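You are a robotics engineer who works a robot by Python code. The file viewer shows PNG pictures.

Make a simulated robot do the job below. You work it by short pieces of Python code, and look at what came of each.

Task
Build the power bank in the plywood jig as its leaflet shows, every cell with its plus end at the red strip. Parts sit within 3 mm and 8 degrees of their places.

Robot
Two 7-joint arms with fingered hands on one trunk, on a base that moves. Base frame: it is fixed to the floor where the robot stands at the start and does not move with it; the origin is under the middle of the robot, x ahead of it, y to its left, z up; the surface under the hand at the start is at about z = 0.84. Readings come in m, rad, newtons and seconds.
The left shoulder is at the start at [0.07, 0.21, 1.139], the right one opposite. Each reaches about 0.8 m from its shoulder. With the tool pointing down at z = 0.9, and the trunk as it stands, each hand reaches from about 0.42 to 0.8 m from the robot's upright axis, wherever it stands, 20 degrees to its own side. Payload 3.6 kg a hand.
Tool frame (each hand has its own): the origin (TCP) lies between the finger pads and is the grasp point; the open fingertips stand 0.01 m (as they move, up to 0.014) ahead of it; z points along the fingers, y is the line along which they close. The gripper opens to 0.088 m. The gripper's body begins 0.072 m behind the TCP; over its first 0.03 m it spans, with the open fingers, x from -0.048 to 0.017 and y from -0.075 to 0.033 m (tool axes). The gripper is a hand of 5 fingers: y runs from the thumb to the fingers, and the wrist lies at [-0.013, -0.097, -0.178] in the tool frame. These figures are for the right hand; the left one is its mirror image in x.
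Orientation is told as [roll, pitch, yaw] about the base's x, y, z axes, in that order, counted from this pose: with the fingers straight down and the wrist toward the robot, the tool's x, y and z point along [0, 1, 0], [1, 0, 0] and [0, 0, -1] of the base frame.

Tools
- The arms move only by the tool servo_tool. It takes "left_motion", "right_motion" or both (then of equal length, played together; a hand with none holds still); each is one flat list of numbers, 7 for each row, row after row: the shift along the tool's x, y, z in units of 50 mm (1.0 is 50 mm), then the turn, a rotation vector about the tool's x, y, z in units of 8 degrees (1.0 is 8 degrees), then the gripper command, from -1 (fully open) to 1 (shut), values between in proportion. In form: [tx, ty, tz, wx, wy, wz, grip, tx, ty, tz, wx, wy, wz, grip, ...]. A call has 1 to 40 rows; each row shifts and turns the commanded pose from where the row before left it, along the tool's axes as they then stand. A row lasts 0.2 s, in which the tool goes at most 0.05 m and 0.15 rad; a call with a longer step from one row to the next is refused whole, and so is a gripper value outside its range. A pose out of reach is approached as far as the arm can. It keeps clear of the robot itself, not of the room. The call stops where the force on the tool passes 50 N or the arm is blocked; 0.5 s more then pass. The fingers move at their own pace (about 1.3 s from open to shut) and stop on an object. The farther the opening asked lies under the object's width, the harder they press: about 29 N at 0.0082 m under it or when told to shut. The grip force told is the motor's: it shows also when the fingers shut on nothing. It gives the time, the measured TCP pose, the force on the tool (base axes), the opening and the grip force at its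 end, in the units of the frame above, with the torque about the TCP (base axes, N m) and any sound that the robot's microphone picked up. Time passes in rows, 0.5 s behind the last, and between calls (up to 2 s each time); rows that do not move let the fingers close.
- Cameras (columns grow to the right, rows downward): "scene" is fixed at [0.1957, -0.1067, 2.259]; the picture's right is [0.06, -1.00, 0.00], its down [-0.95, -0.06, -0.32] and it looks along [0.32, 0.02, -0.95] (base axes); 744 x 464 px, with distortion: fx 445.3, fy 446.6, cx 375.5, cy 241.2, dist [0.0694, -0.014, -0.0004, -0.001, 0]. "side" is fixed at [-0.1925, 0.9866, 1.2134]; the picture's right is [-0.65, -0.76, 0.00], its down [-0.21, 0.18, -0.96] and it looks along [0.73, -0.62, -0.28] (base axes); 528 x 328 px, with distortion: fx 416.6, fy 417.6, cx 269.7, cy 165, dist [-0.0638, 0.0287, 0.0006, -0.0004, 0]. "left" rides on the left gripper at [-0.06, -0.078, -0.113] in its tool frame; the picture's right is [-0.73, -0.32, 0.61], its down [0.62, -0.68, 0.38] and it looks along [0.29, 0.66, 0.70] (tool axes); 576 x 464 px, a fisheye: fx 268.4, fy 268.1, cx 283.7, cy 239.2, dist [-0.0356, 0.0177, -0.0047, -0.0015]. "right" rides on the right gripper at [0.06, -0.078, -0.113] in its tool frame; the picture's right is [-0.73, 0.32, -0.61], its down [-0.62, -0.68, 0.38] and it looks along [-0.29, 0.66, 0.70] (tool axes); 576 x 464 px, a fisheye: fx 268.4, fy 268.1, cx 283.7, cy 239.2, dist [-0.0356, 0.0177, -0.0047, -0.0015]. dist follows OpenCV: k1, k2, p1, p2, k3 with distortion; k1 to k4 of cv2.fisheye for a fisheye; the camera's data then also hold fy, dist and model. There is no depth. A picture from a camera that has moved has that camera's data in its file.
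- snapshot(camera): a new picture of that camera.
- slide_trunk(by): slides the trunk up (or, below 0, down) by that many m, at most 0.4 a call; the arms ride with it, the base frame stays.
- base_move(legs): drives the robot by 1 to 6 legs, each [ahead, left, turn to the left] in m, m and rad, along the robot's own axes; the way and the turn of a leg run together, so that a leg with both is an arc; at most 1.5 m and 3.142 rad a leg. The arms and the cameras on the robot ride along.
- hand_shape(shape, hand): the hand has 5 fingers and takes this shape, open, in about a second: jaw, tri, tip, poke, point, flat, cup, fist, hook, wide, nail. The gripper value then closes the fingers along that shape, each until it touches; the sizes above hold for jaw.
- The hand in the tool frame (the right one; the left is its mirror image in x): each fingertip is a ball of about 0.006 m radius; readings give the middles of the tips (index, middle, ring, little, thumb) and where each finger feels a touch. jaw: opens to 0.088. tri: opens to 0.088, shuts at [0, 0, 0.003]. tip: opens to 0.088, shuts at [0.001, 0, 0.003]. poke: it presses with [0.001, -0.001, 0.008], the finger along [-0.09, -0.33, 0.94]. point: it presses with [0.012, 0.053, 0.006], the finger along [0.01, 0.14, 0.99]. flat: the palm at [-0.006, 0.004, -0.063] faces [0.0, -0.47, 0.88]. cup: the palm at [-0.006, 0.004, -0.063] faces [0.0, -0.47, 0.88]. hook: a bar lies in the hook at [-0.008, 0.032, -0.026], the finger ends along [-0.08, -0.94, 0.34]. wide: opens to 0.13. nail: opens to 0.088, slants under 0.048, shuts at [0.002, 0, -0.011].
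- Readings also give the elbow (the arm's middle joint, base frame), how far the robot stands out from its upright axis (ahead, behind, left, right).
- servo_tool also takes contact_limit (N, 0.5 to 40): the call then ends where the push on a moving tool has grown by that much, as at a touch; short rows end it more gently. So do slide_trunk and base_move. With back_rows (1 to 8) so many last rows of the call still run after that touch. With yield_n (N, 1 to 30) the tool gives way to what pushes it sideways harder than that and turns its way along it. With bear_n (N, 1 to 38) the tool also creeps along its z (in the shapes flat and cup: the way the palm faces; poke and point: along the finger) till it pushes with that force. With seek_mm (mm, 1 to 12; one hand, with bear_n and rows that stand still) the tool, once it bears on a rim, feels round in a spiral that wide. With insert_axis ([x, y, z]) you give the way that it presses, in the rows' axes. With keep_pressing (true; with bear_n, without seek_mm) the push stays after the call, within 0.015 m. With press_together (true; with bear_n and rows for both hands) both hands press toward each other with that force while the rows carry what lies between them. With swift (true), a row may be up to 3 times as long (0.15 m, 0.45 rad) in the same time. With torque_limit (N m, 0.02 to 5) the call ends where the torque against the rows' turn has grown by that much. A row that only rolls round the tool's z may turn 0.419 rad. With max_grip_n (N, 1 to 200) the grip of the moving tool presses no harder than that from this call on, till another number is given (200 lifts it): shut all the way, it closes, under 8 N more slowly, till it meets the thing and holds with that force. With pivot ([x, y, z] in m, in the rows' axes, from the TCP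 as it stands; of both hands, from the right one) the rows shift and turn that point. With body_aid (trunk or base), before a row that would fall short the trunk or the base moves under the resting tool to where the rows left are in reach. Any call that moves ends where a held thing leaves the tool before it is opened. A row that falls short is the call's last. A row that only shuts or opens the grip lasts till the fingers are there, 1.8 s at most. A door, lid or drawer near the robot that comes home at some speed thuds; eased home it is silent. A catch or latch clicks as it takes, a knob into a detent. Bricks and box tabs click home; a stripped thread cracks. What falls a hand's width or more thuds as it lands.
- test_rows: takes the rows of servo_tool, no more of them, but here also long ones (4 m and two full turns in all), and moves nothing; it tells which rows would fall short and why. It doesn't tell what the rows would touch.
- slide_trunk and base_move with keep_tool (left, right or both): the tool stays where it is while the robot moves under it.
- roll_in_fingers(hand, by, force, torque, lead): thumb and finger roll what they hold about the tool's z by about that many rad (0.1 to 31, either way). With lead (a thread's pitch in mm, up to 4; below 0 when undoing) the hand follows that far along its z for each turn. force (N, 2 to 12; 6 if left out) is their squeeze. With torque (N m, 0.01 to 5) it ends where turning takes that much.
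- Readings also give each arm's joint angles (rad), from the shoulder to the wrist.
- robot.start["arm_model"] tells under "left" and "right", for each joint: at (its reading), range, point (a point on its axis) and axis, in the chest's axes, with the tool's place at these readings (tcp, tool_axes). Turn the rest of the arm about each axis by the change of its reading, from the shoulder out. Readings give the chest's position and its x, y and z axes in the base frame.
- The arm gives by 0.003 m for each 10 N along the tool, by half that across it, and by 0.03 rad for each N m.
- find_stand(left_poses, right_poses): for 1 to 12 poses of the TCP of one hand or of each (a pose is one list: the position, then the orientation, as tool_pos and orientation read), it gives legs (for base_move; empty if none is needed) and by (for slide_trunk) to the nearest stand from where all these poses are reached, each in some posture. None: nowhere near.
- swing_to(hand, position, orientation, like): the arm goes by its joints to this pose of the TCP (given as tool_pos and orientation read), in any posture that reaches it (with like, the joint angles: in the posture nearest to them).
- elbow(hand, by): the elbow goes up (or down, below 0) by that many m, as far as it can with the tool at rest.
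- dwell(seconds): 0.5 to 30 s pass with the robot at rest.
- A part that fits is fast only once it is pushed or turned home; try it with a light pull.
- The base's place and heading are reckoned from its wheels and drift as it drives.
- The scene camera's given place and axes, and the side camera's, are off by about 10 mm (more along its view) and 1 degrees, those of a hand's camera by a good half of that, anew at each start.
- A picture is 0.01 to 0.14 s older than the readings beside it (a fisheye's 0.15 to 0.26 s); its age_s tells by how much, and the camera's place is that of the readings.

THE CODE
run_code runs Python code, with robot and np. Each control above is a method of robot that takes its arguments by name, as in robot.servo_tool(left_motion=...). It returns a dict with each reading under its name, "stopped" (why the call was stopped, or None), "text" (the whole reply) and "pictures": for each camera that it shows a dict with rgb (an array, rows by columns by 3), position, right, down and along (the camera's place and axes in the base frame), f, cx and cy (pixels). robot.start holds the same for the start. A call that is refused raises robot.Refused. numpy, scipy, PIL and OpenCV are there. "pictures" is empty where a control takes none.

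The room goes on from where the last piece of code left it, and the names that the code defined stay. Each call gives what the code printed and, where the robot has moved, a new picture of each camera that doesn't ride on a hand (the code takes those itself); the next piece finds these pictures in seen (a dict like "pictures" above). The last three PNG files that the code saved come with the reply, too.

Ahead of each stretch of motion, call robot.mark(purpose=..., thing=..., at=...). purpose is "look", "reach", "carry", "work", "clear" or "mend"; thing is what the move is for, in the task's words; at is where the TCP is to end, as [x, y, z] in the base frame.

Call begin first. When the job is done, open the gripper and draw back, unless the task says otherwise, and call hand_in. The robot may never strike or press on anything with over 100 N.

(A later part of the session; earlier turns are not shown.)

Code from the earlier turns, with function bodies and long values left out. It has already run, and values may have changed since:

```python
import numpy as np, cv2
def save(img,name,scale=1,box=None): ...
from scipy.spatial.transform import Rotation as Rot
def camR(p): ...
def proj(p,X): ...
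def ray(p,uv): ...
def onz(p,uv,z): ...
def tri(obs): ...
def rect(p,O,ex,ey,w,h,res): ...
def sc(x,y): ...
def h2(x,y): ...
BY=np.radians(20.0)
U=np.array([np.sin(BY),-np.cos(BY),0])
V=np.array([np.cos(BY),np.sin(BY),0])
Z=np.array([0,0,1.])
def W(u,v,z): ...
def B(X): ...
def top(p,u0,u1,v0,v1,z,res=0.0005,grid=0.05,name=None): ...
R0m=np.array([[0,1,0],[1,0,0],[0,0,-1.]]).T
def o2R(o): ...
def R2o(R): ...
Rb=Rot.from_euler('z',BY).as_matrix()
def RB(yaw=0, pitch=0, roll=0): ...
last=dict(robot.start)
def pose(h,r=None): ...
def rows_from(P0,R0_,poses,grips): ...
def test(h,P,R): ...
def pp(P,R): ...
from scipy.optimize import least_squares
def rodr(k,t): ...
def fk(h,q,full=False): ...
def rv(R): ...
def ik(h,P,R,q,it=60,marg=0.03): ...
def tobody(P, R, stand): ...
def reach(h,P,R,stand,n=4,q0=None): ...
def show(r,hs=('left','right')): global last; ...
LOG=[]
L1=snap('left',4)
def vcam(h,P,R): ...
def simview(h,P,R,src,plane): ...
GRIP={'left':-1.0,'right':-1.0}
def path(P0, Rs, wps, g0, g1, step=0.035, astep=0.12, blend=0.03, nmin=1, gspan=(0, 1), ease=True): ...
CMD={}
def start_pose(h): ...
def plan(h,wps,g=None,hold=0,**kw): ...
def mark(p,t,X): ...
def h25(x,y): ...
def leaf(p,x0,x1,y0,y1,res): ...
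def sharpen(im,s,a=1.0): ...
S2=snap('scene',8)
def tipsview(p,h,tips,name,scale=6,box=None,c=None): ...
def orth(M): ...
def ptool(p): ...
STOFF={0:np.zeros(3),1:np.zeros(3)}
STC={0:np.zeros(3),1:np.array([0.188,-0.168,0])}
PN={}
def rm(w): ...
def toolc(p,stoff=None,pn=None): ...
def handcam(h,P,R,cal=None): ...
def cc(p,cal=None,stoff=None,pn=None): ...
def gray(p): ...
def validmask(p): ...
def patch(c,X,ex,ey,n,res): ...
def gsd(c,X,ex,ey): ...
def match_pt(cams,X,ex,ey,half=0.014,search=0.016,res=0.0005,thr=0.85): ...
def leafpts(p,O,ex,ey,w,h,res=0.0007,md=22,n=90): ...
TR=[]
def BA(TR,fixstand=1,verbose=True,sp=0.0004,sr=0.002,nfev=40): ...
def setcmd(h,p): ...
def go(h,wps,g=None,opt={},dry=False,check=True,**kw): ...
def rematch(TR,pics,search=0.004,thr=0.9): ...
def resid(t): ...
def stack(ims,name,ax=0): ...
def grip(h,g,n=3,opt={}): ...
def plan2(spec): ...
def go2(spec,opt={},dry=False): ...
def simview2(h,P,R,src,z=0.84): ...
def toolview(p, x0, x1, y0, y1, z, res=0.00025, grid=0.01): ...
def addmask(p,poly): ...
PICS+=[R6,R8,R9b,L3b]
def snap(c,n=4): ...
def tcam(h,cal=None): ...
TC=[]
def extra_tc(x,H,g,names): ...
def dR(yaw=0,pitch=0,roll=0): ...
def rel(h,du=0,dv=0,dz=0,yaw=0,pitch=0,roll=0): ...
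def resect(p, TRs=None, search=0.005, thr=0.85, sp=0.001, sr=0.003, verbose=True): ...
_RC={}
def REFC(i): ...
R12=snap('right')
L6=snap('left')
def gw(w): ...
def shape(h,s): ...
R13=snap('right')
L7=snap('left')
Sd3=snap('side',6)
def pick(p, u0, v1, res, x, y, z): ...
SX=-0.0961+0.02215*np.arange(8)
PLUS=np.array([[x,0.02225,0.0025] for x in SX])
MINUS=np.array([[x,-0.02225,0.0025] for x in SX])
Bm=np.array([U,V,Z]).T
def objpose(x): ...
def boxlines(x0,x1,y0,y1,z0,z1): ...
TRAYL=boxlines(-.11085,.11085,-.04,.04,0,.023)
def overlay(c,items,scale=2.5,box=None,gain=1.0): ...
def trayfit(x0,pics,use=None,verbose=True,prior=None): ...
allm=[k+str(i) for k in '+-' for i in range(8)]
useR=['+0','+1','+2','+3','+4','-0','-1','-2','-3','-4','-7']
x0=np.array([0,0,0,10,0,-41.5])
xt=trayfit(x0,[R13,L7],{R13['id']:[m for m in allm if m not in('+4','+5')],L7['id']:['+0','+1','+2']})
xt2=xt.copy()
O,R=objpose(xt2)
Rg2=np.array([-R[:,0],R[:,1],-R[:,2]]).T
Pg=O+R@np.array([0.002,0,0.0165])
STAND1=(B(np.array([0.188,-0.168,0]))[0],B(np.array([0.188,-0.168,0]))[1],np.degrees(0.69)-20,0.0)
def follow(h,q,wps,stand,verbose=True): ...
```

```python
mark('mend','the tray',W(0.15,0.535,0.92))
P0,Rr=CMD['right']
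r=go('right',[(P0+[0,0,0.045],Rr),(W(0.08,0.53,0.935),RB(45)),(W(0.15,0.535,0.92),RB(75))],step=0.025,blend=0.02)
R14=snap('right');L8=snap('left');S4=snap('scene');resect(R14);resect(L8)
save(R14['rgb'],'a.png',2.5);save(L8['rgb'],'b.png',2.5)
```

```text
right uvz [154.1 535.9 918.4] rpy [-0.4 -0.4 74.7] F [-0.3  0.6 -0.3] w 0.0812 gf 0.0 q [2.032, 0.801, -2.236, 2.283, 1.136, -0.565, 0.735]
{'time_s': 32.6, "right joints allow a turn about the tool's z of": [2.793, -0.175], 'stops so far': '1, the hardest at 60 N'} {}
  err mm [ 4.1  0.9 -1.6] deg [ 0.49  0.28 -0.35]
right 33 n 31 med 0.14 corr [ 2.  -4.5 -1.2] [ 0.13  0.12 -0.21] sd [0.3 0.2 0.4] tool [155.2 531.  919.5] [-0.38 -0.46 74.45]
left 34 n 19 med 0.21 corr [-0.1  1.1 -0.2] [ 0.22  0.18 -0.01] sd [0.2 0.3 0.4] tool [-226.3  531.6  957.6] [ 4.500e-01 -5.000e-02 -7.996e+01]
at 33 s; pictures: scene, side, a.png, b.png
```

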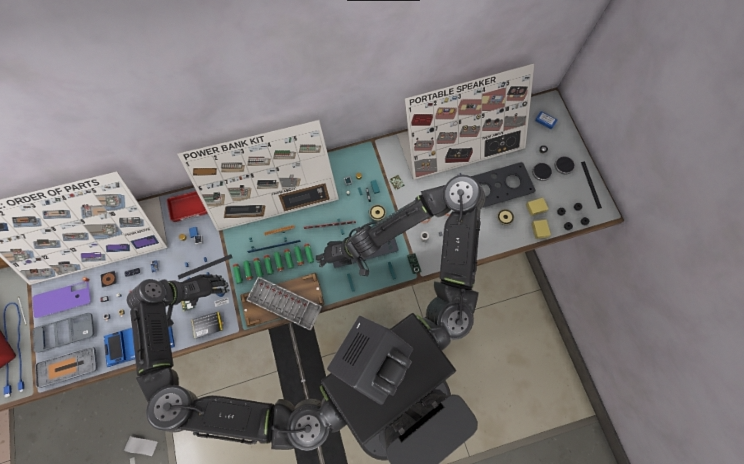

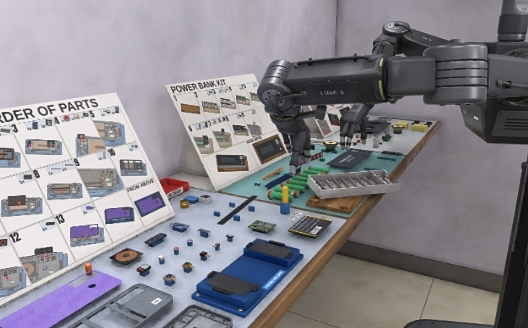

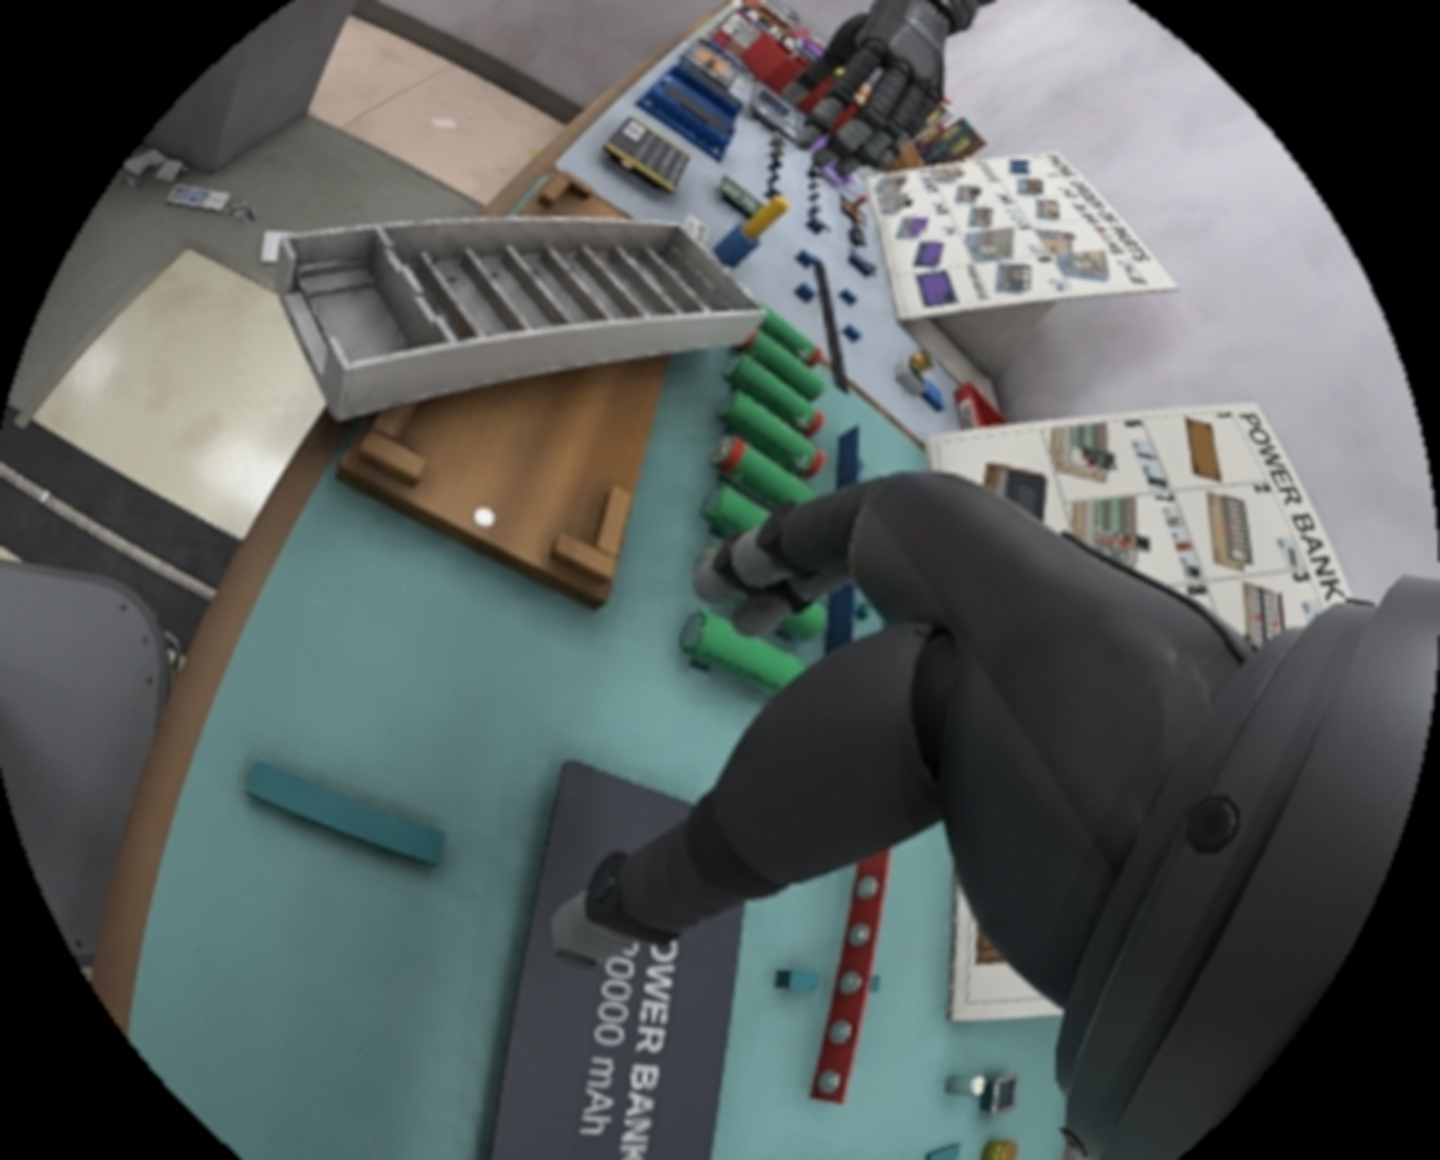

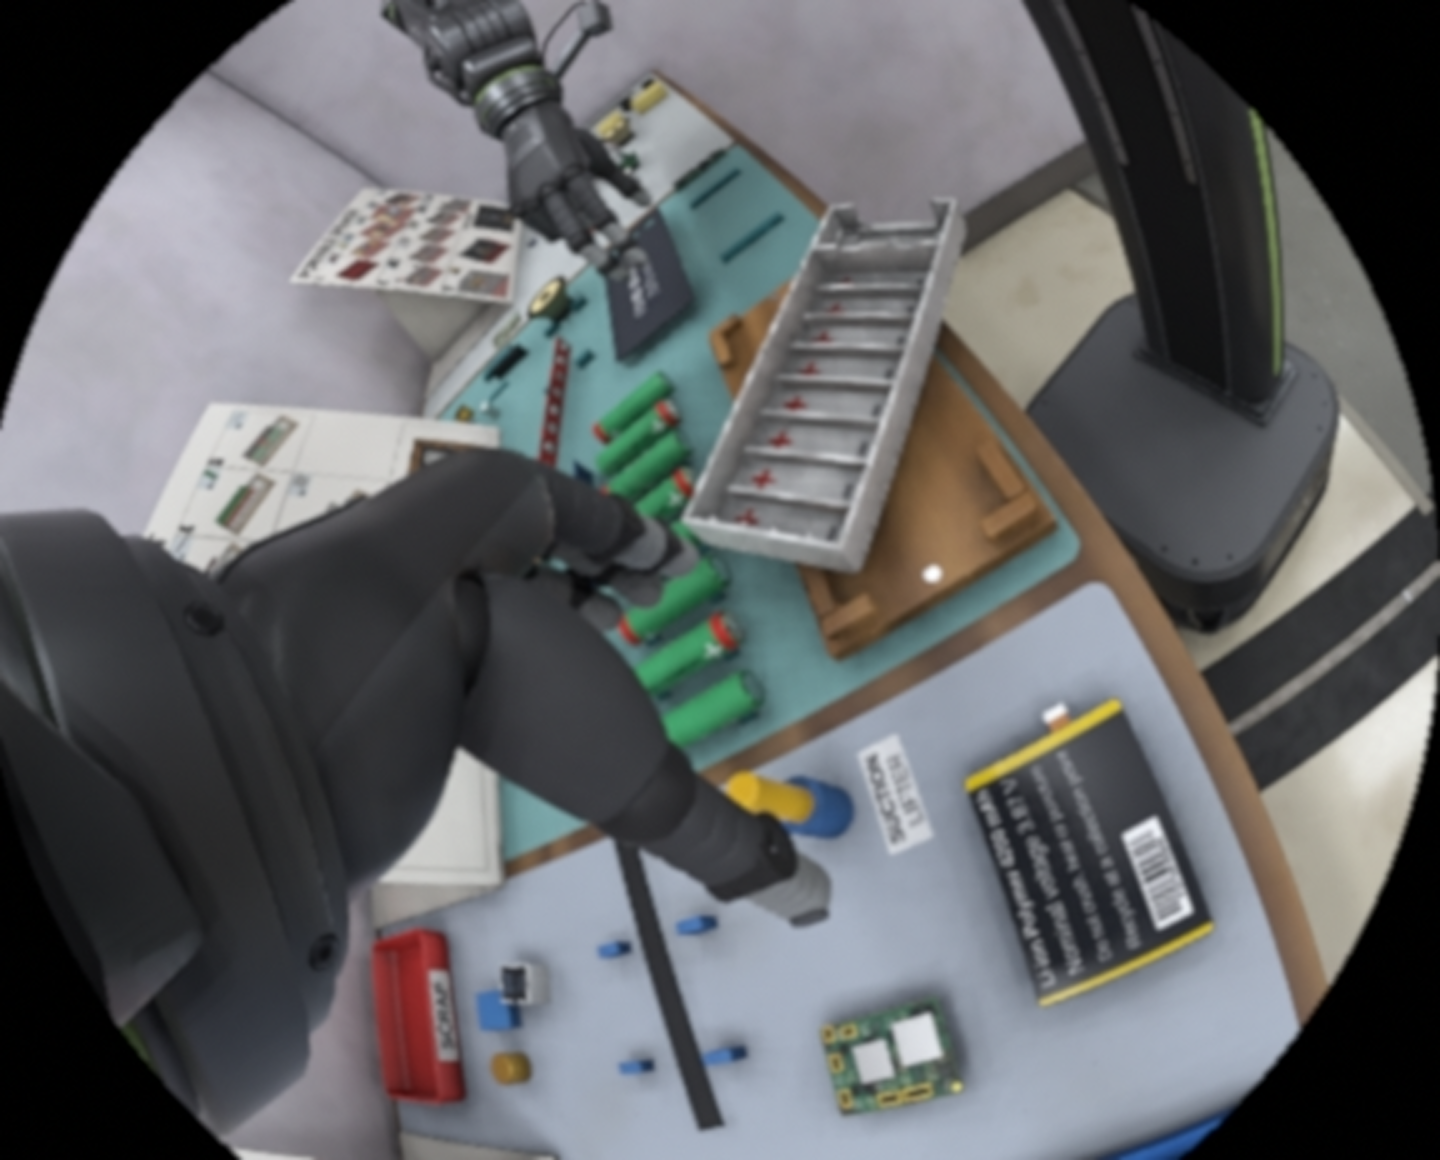

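```python
STOFF[2]=np.zeros(3);STC[2]=STC[1];STAND=2
for p in LOG:
    if p['t']>27.5:p['stand']=2
addmask(R13,[(330,390),(660,390),(870,1160),(480,1160),(330,700)]);addmask(R13,[(330,390),(660,390),(870,1160),(480,1160),(330,700)])
addmask(R14,[(260,220),(700,210),(780,320),(330,430)]);addmask(L8,[(820,190),(970,190),(865,580),(670,530)]);L7['mask']=L8['mask']
for p in (R14,L8): 
    m=p['mask'];cv2.fillPoly(m,[(np.array([(780,0),(990,0),(930,180),(780,160)] if p is R14 else [(380,0),(620,0),(660,280),(500,250)])/2.5).astype(np.int32)],0)
def addregion(ref,O,ex,ey,w,h,pics,half=0.008,md=0.011,n=30,res=0.0004,thr=0.88,search=0.004,name=None,sig=0.35,**kw):
    c=cc(ref);im=rect(c,O,ex,ey,w,h,res).mean(2).astype(np.float32)
    pts=cv2.goodFeaturesToTrack(cv2.GaussianBlur(im,(0,0),2),n,0.05,md/res,blockSize=int(half/res))
    k=0;cams=[cc(p) for p in pics]
    for x,y in (pts[:,0] if pts is not None else []):
        X=O+ex*x*res+ey*y*res;o=match_pt(cams,X,ex,ey,half=half,search=search,thr=thr)
        if o:TR.append(dict(X=X,obs=o,axes=(ex,ey),half=half,sig=sig,reg=name,**kw));k+=1
    print(name,k,np.bincount([i for t in TR[len(TR)-k:] for i,_ in t['obs']]).nonzero()[0] if k else '')
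PICS+=[R12,R13,R14,L8,S4]
# phone leaflet plane and speaker leaflet plane
Xs=np.array([t['X'] for t in TR if t.get('plane')=='pb']);c0=np.median(Xs,0);n_=np.linalg.svd(Xs-c0)[2][2];n_*=np.sign(n_[2]);print(B(c0),B(n_),np.median(np.abs((Xs-c0)@n_)))
exL=np.cross(Z,n_);exL/=np.linalg.norm(exL);exL*=np.sign(exL@U);eyL=np.cross(n_,exL);eyL*=np.sign(eyL[2]);nL=n_;cL=c0
def onplane(X): return X-((X-cL)@nL)*nL
addregion(L1,onplane(W(-0.76,0.78,0.86)),exL,eyL,0.38,0.26,PICS,half=0.016,md=0.025,n=50,res=0.0008,search=0.012,thr=0.85,name='phone')
addregion(S4,onplane(W(0.51,0.80,0.86)),exL,eyL,0.38,0.26,PICS,half=0.02,md=0.03,n=40,res=0.0008,search=0.012,thr=0.85,name='speaker')
addregion(R14,W(0.175,0.565,0.8505),U,V,0.11,0.04,PICS,half=0.01,name='lid')
addregion(L8,W(-0.315,0.455,0.852),U,V,0.07,0.055,PICS,half=0.009,name='bat')
addregion(L8,W(-0.245,0.525,0.8398),U,V,0.05,0.03,PICS,half=0.008,md=0.008,name='label')
addregion(L8,W(-0.34,0.55,0.849),U,V,0.035,0.04,PICS,half=0.008,md=0.008,name='board')
cams=[cc(p) for p in PICS]
for u,v,z in ((-0.1585,0.486,0.849),(0.0735,0.4885,0.849)):
    X=W(u,v,z);o=match_pt(cams,X,U,V,half=0.0065,search=0.004,thr=0.8);print([i for i,_ in o])
    TR.append(dict(X=X,obs=o,axes=(U,V),half=0.0065,sig=0.3,name=(u,v)))
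rematch(TR,PICS,search=0.005,thr=0.88);BA(TR,sp=0.0008,sr=0.0025);rematch(TR,PICS,search=0.003,thr=0.88);BA(TR,sp=0.0008,sr=0.0025);_RC.clear()
print([round((onz(tcam(h),q,z)[ax]-val)*1000,2) for h,q,z,ax,val,sg in TC])
print({i:np.round(np.r_[B(PN[i][:3])*1000,np.degrees(PN[i][3:])],1).tolist() for i in [p['id'] for p in PICS if p['id'] in PN]})
for t in TR[-2:]: print(np.round(B(t['X'])*1000,1),resid(t))
xs1=trayfit([-0.0414,0.4872,0.849,0,0,0.6],[R12],{R12['id']:useR[1:]})
```

```text
[0.03999186 0.85477033 0.98478622] [-0.00544809 -0.86686421  0.49851456] 0.00044372118980632935
phone 10 [ 0  1  2  3 35]
speaker 40 [ 0  2  3 13 35]
lid 10 [ 0  2  9 10 33]
bat 15 [ 1  2  3 10 21 34 35]
label 7 [ 0  1  2 10 20 21 26 29 34 35]
board 8 [ 0  1  2 20 21 29 34 35]
[29, 34, 21, 10, 1, 2, 35, 0]
[33, 29, 9, 0, 2, 35, 10]
left [-2.3 -7.9 -7.2] +- [0.7 0.7 1. ] [ 0.18  0.37 -0.38] +- [0.1 0.1 0.1]
right [-3.8  4.9 -6.3] +- [0.6 0.4 0.6] [ 0.38 -0.7  -0.08] +- [0.08 0.08 0.08]
scene [-0.7 -1.1 12.9] +- [3.1 2.8 2. ] [-0.15  0.75  0.26] +- [0.11 0.12 0.08]
side [ 0.9  2.9 -1.8] +- [1.6 1.6 1.9] [0.58 0.32 0.32] +- [0.08 0.1  0.08]
it 11 stands {0: [-3.3, -0.3, 3.3], 2: [-3.2, 1.3, -2.8]} med px {0: 0.08, 1: 0.12, 2: 0.07, 3: 0.16, 4: 0.09, 5: 0.16, 9: 0.08, 10: 0.09, 13: 0.1, 14: 0.11, 17: 0.11, 20: 0.05, 21: 0.07, 26: 0.06, 29: 0.07, 33: 0.08, 34: 0.06, 35: 0.07}
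left [-2.3 -8.  -7. ] +- [0.7 0.7 1. ] [ 0.16  0.37 -0.38] +- [0.1 0.1 0.1]
right [-3.8  4.9 -6.3] +- [0.6 0.4 0.6] [ 0.37 -0.7  -0.08] +- [0.08 0.08 0.08]
scene [-0.4 -0.9 12.9] +- [3.1 2.8 2. ] [-0.16  0.75  0.27] +- [0.11 0.12 0.08]
side [ 0.9  2.9 -2.5] +- [1.6 1.6 1.9] [0.58 0.29 0.32] +- [0.08 0.1  0.07]
it 9 stands {0: [-3.3, -0.3, 3.4], 2: [-3.2, 1.3, -2.8]} med px {0: 0.08, 1: 0.12, 2: 0.07, 3: 0.15, 4: 0.08, 5: 0.15, 9: 0.07, 10: 0.09, 13: 0.09, 14: 0.12, 17: 0.1, 20: 0.05, 21: 0.07, 26: 0.06, 29: 0.07, 33: 0.09, 34: 0.07, 35: 0.07}
[np.float64(-0.91), np.float64(0.18)]
{9: [0.2, 0.4, 1.3, 0.0, -0.1, 0.0], 0: [1.4, 1.1, -0.3, 0.1, 0.1, -0.0], 4: [-0.5, -0.5, -0.5, -0.1, 0.1, 0.1], 5: [-0.6, -0.8, 1.2, -0.0, 0.1, -0.0], 13: [-2.0, -0.9, -0.3, 0.1, 0.0, 0.0], 10: [-0.2, -0.4, 0.4, -0.1, -0.1, -0.1], 1: [0.7, 0.9, -0.3, 0.0, 0.1, -0.1], 14: [1.0, -0.0, 0.6, -0.0, -0.0, -0.0], 17: [-0.0, 0.6, -0.3, 0.0, -0.0, 0.0], 20: [1.3, 1.5, -0.2, -0.1, -0.1, -0.1], 21: [-0.6, -0.7, 0.2, -0.0, 0.1, 0.2], 26: [-0.6, -1.0, -1.0, 0.1, 0.0, -0.0], 29: [-0.8, -1.4, -0.7, -0.2, 0.0, 0.2], 33: [0.6, -0.1, -0.0, 0.1, -0.1, -0.2], 34: [0.2, 1.5, -0.2, 0.1, -0.1, 0.1]}
[-159.2  486.2  851. ] [(29, 0.4), (21, 0.3), (34, 0.3), (10, 0.1), (1, 0.1), (2, 0.2), (35, 0.2), (0, 0.3)]
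[ 72.1 487.8 851.7] [(33, 0.2), (29, 0.4), (9, 0.1), (0, 0.3), (2, 0.1), (35, 0.1), (10, 0.2)]
tray [-42.4 486.3 852.3] [-0.19 -1.29  0.25] sd [0.05 0.11 0.18 0.27 0.2  0.09]
   [(26, '+1', 0.3), (26, '+2', 0.2), (26, '+3', 0.2), (26, '+4', 0.3), (26, '-0', 0.1), (26, '-1', 0.2), (26, '-2', 0.1), (26, '-3', 0.0), (26, '-4', 0.2), (26, '-7', 0.2)]
at 33 s; pictures: none, as the robot has not moved
```

```python
u13=[m for m in allm if m not in('+4','+5','+0')]
xa=trayfit(xt,[R13],{R13['id']:u13})
xb=trayfit(xt,[R13,L8],{R13['id']:u13,L8['id']:['+1','+2','+3','+4']})
save(overlay(cc(R14),[(objpose(xa),TRAYL,(255,255,0))],7,(100,70,320,180)),'a.png')
save(overlay(cc(L8),[(objpose(xa),TRAYL,(255,255,0))],6,(260,70,400,240)),'b.png')
Sd4=snap('side');save(overlay(cc(Sd4),[(objpose(xa),TRAYL,(255,255,0))],10,(290,150,420,230)),'c.png')
```

```text
tray [-34.5 470.4 859.8] [  8.01   1.63 -40.86] sd [0.11 0.09 0.19 0.42 0.25 0.12]
   [(29, '+1', 0.4), (29, '+2', 0.2), (29, '+3', 0.1), (29, '+6', 0.0), (29, '+7', 0.1), (29, '-0', 0.1), (29, '-1', 0.7), (29, '-2', 0.5), (29, '-3', 0.9), (29, '-4', 0.6), (29, '-5', 0.3), (29, '-6', 0.4)]
tray [-34.7 470.5 859.8] [  7.47   1.22 -41.02] sd [0.1  0.08 0.19 0.39 0.21 0.1 ]
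   [(29, '+1', 0.7), (29, '+2', 0.4), (29, '+3', 0.3), (29, '+6', 0.1), (29, '+7', 0.2), (29, '-0', 0.1), (29, '-1', 0.8), (29, '-2', 0.6), (29, '-3', 1.0), (29, '-4', 0.8), (29, '-5', 0.2), (29, '-6', 0.4), (34, '+1', 0.3), (34, '+2', 0.6), (34, '+3', 0.6), (34, '+4', 0.9)]
at 33 s; pictures: a.png, b.png, c.png
```

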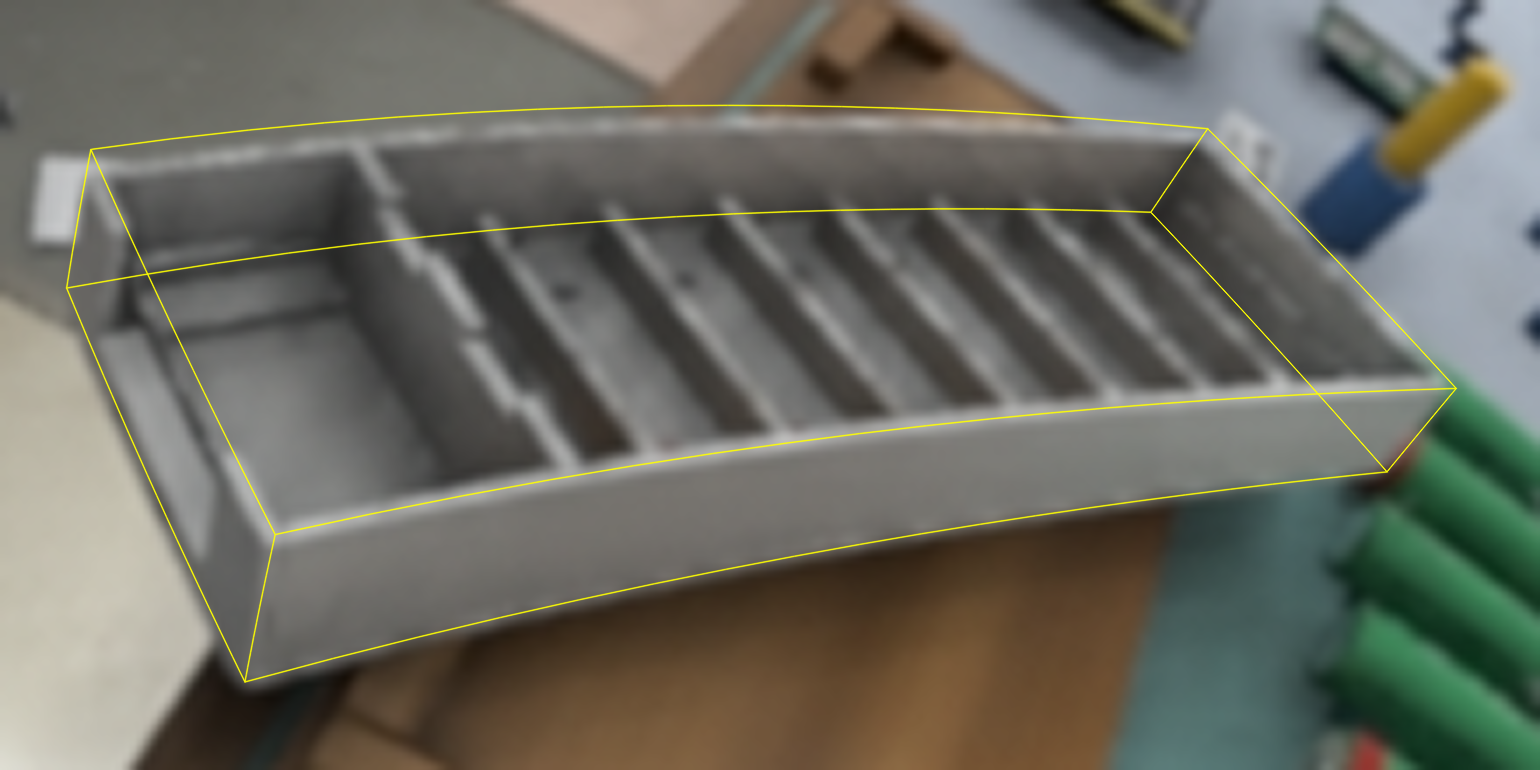

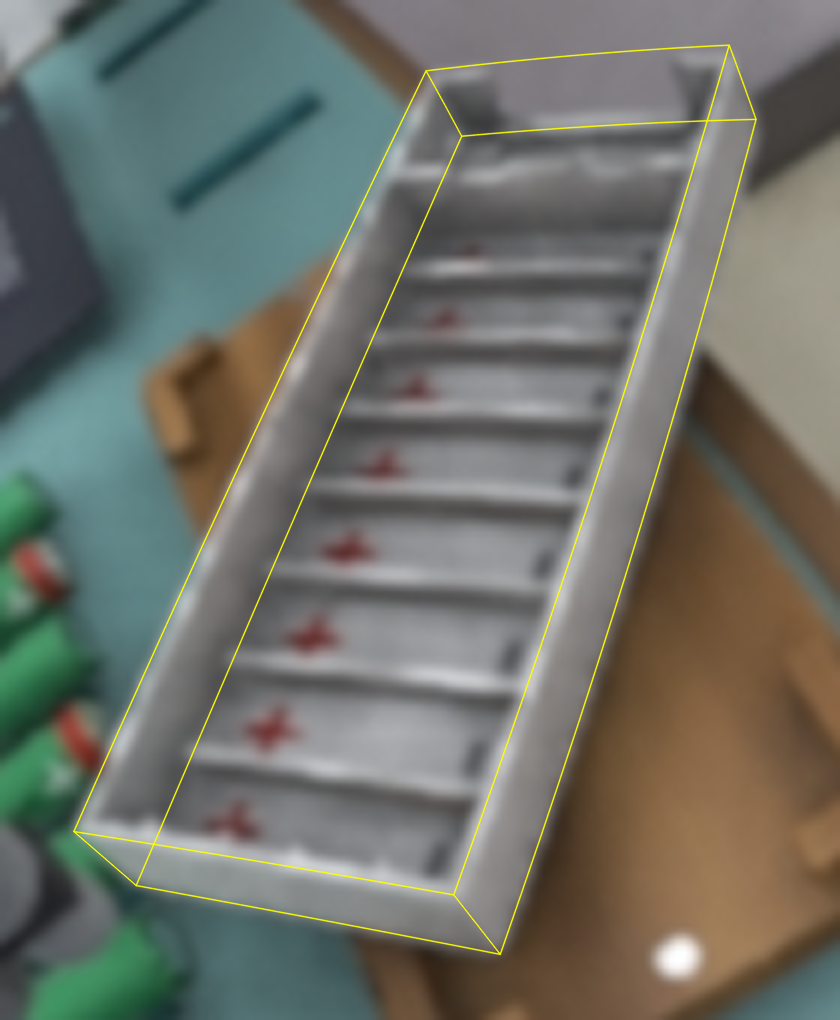

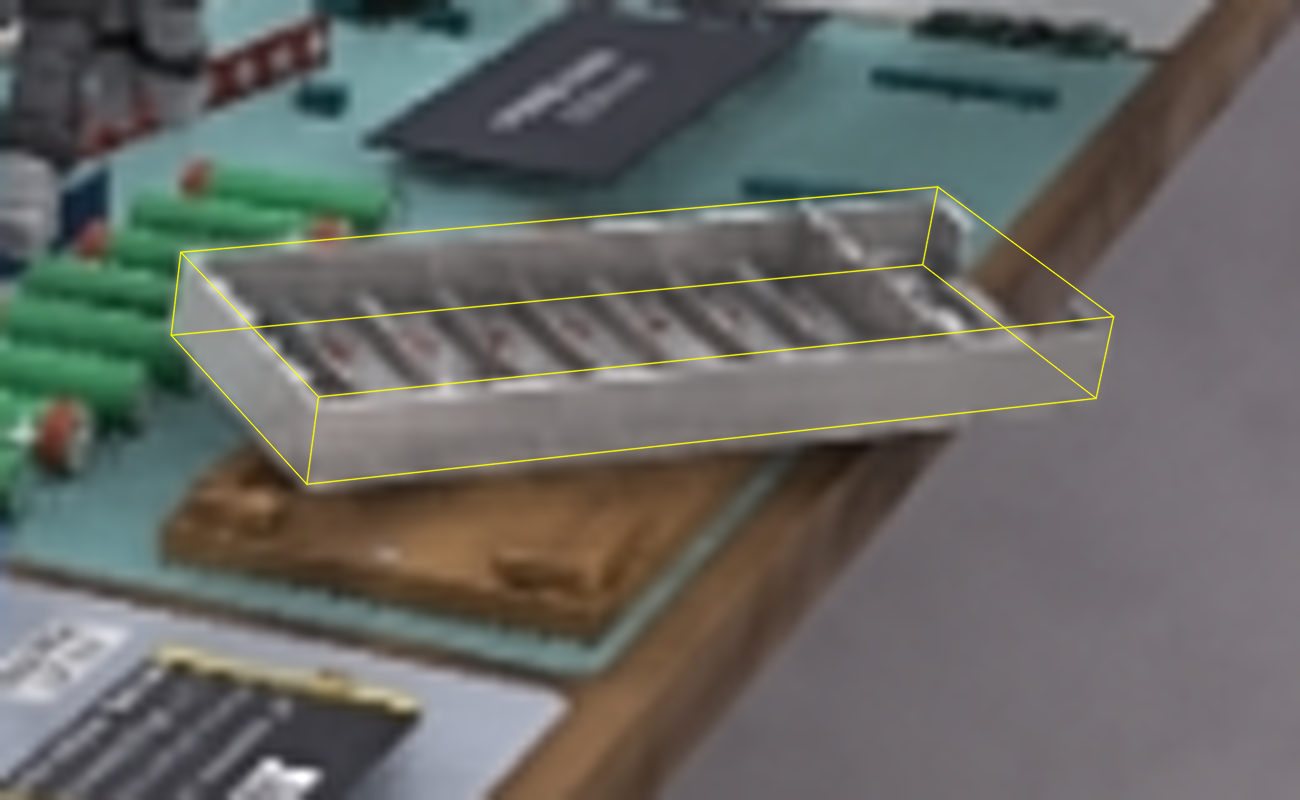

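```python
def bx(s,x0,y0): return lambda x,y:np.array([x0+(x+.5)/s-.5,y0+(y+.5)/s-.5])
a=bx(7,100,70);b=bx(6,260,70);d=bx(10,290,150)
CO=[(R14,a(275,535),(1,1,1)),(R14,a(90,157),(1,-1,1)),(R14,a(1203,135),(-1,-1,1)),(R14,a(1460,385),(-1,1,1)),(R14,a(247,688),(1,1,0)),
(L8,b(82,828),(-1,1,1)),(L8,b(457,898),(-1,-1,1)),(L8,b(728,55),(1,-1,1)),(L8,b(430,75),(1,1,1)),(L8,b(503,957),(-1,-1,0)),(R13,h25(650,403),(-1,1,1)),(R13,h25(339,404),(-1,-1,1))]
def marks(x,p,use):
    O,R=objpose(x);c=cc(p);f=p['f32'];obs=[]
    for nm in use:
        kind,i=nm[0],int(nm[1]);q=(PLUS if kind=='+' else MINUS)[i];X=O+R@q
        for it in range(3):
            g=(np.arange(61)-30)*0.00025
            uv=proj(c,X+g[None,:,None]*R[:,0]+g[:,None,None]*R[:,1]).astype(np.float32);a=cv2.remap(f,uv[...,0],uv[...,1],cv2.INTER_LINEAR)
            if kind=='+': w=(a[...,0]-a[...,1])/(a.mean(2)+10);w=w-np.median(w)
            else: w=-a.mean(2)/np.median(a);w=w-np.median(w);w[:20]=0;w[-20:]=0;w[:,:8]=0;w[:,-8:]=0
            w=np.clip(w-0.5*w.max(),0,None);X=X+(w.sum(0)@g)/w.sum()*R[:,0]+(w.sum(1)@g)/w.sum()*R[:,1]
        obs.append((c,nm,proj(c,X)))
    return obs
MO=marks(xa,R13,u13)+marks(xa,L8,['+1','+2','+3'])
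CC={p['id']:cc(p) for p in (R13,R14,L8)}
def f_(y):
    O,R=objpose(y[:6]);Lh,Wh,Hh,x0,pt,ym=y[6:]
    e=[(proj(CC[p['id']],O+R@np.array([s[0]*Lh,s[1]*Wh,s[2]*Hh]))-uv)/0.6 for p,uv,s in CO]
    e+=[(proj(c,O+R@np.array([x0+pt*int(n[1]),ym*(1 if n[0]=='+' else -1),0.0025]))-uv)/0.25 for c,n,uv in MO]
    return np.concatenate(e)
s=least_squares(f_,np.r_[xa,0.111,0.04,0.023,-0.0961,0.02215,0.02225],x_scale=[1e-3]*3+[.3]*3+[1e-3]*6,loss='soft_l1')
print(np.round(s.x[:3]*1000,1),np.round(s.x[3:6],2),np.round(s.x[6:]*1000,2));print(np.round(s.fun.reshape(-1,2),1).tolist())
xt=s.x[:6]
stack([top(cc(p),-0.18,0.10,0.425,0.545,0.856,0.0002,grid=0.01) for p in (R13,R14,L8)],'a.png')
```

```text
[-34.2 471.  858.4] [  8.98   1.87 -40.71] [110.65  39.91  23.83 -96.51  22.36  22.25]
[[0.5, 0.5], [0.0, 1.0], [0.3, -1.0], [-0.8, -0.1], [0.2, 0.8], [-2.6, 0.4], [-0.4, -0.8], [0.4, -1.1], [-1.3, -0.8], [-0.5, -0.1], [-2.0, 0.8], [-0.0, -0.3], [-0.2, 0.8], [-0.8, -0.7], [-0.1, 0.5], [0.1, 1.4], [0.5, 1.2], [0.1, 0.8], [-0.2, -1.0], [0.1, 0.4], [0.1, -0.0], [-0.3, -1.5], [0.0, 0.2], [-0.3, -1.0], [-0.1, -0.3], [-0.1, -0.2], [-2.8, -0.2], [-2.2, -0.2]]
at 33 s; pictures: a.png
```

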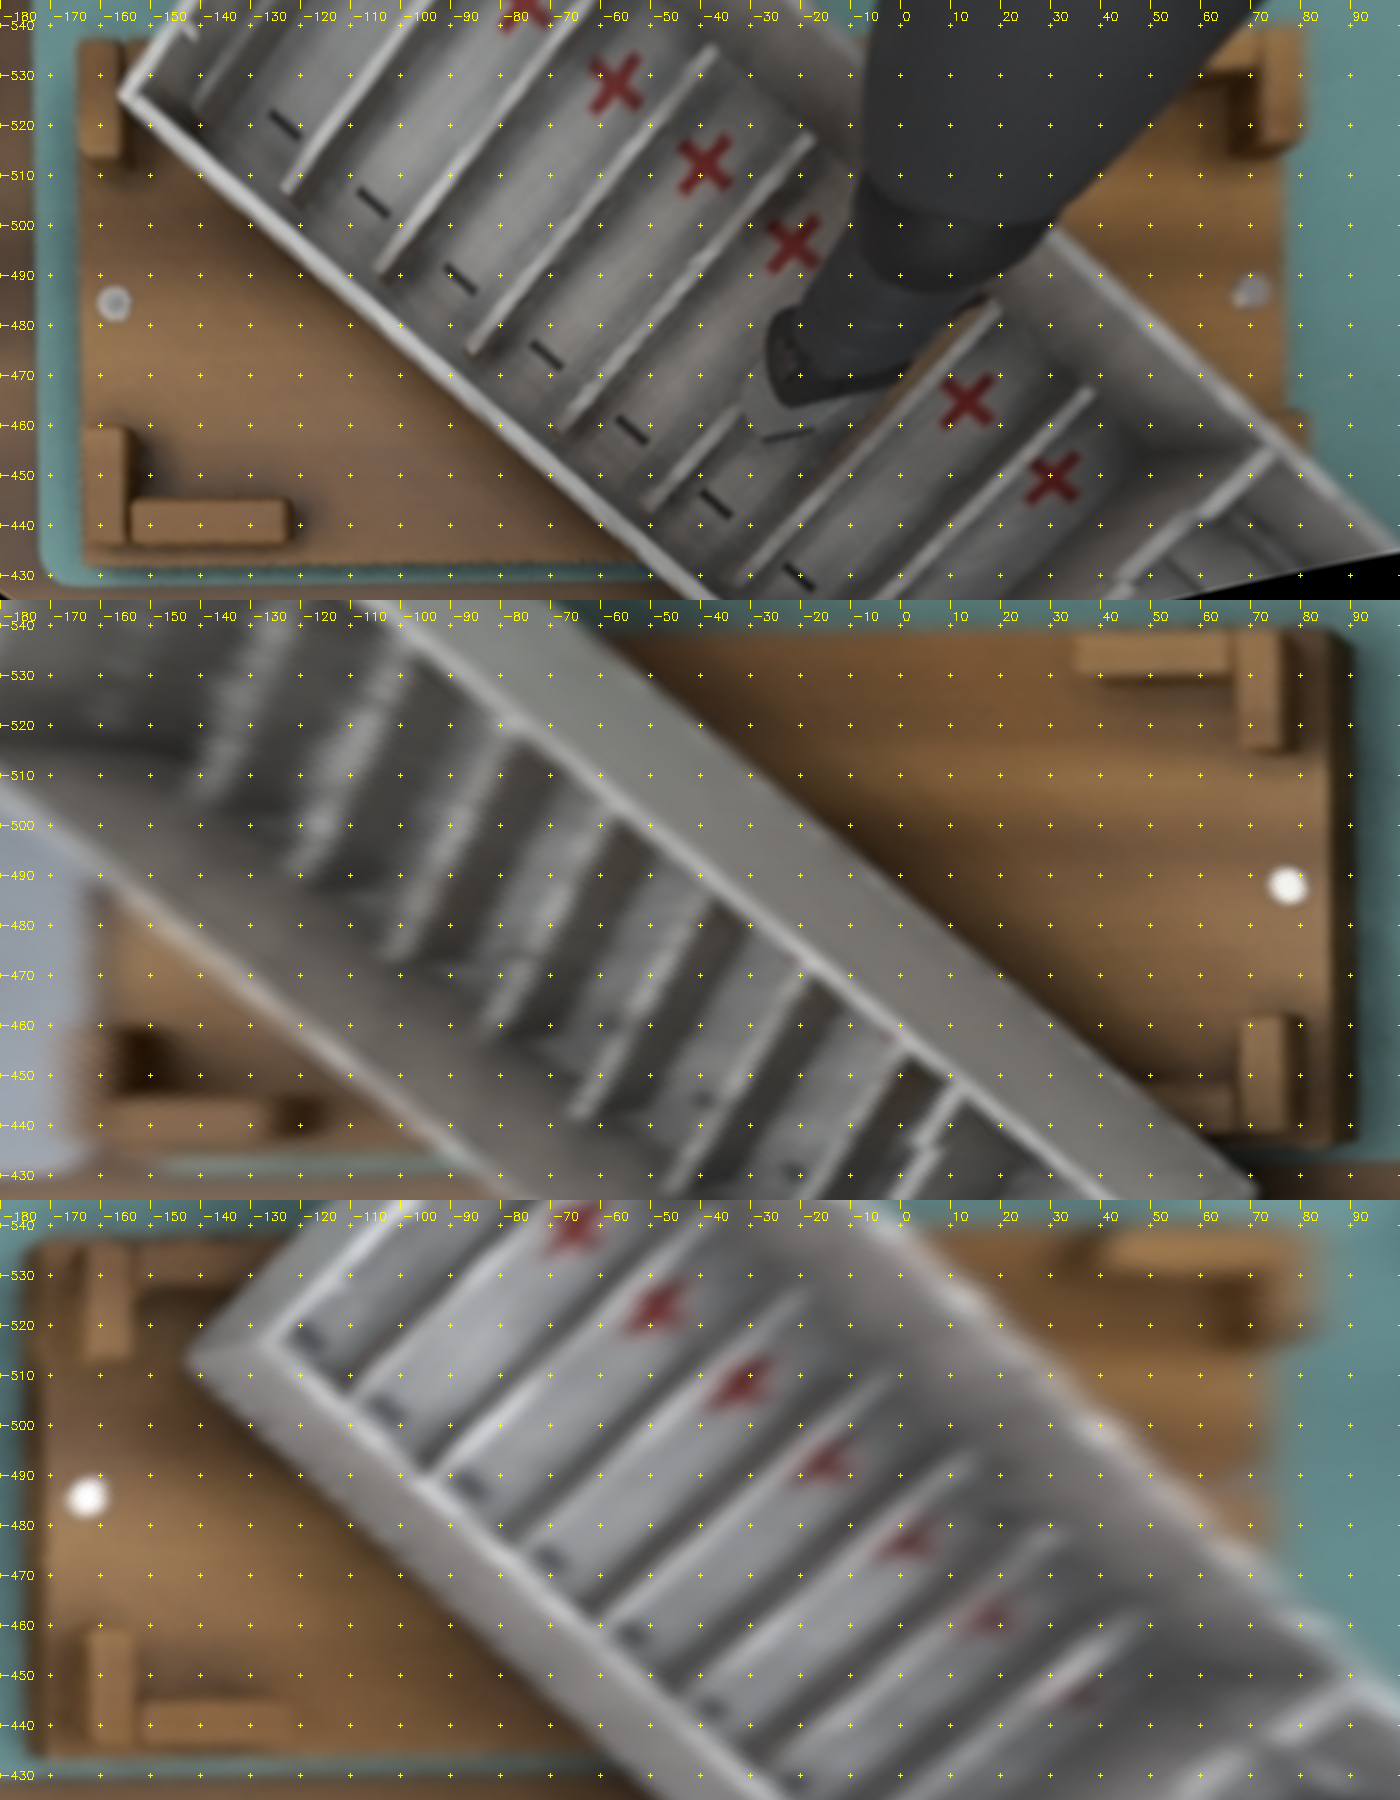

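```python
SX=-0.0965+0.02236*np.arange(8)
PLUS=np.array([[x,0.02225,0.0025] for x in SX]);MINUS=np.array([[x,-0.02225,0.0025] for x in SX])
TRAYL=boxlines(-.1108,.1108,-.04,.04,0,.0238)
CMD['right']=toolc(R14);CMD['left']=toolc(L8)
O,R=objpose(xt);Rg2=np.array([-R[:,0],R[:,1],-R[:,2]]).T;Pg=O+R@np.array([0.004,0,0.0165])
r=go('left',[(W(-0.1,0.49,0.95),RB(-55,-5)),(Pg+R[:,2]*0.035,Rg2),(Pg,Rg2),(Pg+[0,0,0.025],Rg2),(W(-0.04,0.487,0.89),RB(0.6)),(W(-0.04,0.487,0.865),RB(0.6))],dry=True)
if 'every row' in r['text']:
    mark('mend','the tray',Pg)
    r=shape('left','wide')
    r=go('left',[(W(-0.1,0.49,0.95),RB(-55,-5)),(Pg+R[:,2]*0.035,Rg2)],g=1-2*0.104/0.13,step=0.025)
    print(r['left_fingertips'])
    L9=snap('left');R15=snap('right');R15['mask']=R14['mask']
    save(L9['rgb'],'a.png',2.5);save(R15['rgb'],'b.png',2.5)
```

```text
16 rows: every row is in reach
left uvz [-226.4  531.1  956.7] rpy [  0.2  -0.1 -80.1] F [-0.6  0.1  0.2] w 0.119 gf 0.0 q [1.728, 0.918, -1.836, 1.237, 2.356, -1.405, -1.529]
{'time_s': 33.5, 'stops so far': '1, the hardest at 60 N'} {}
  tips [[-0.0049, 0.0668, -0.0081], [0.009, 0.069, -0.009], [0.0229, 0.068, -0.011], [0.0379, 0.0616, -0.0274], [0.001, -0.07, -0.0122]]
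left uvz [-33.5 463.4 909.2] rpy [  2.1  -8.9 -40.9] F [0.2 0.9 0.9] w 0.104 gf 0.0 q [1.843, 1.152, -2.121, 2.33, 1.21, -0.49, 0.26]
{'time_s': 37.1, "left joints allow a turn about the tool's z of": [0.0, -0.698], 'stops so far': '1, the hardest at 60 N'} {}
  err mm [1.7 2.2 0. ] deg [0.08 0.15 0.12]
[[-0.0052, 0.058, -0.0034], [0.0087, 0.0575, -0.0008], [0.0231, 0.0594, -0.0036], [0.0357, 0.0561, -0.0214], [-0.0001, -0.0584, -0.0029]]
at 37 s; pictures: scene, side, a.png, b.png
```

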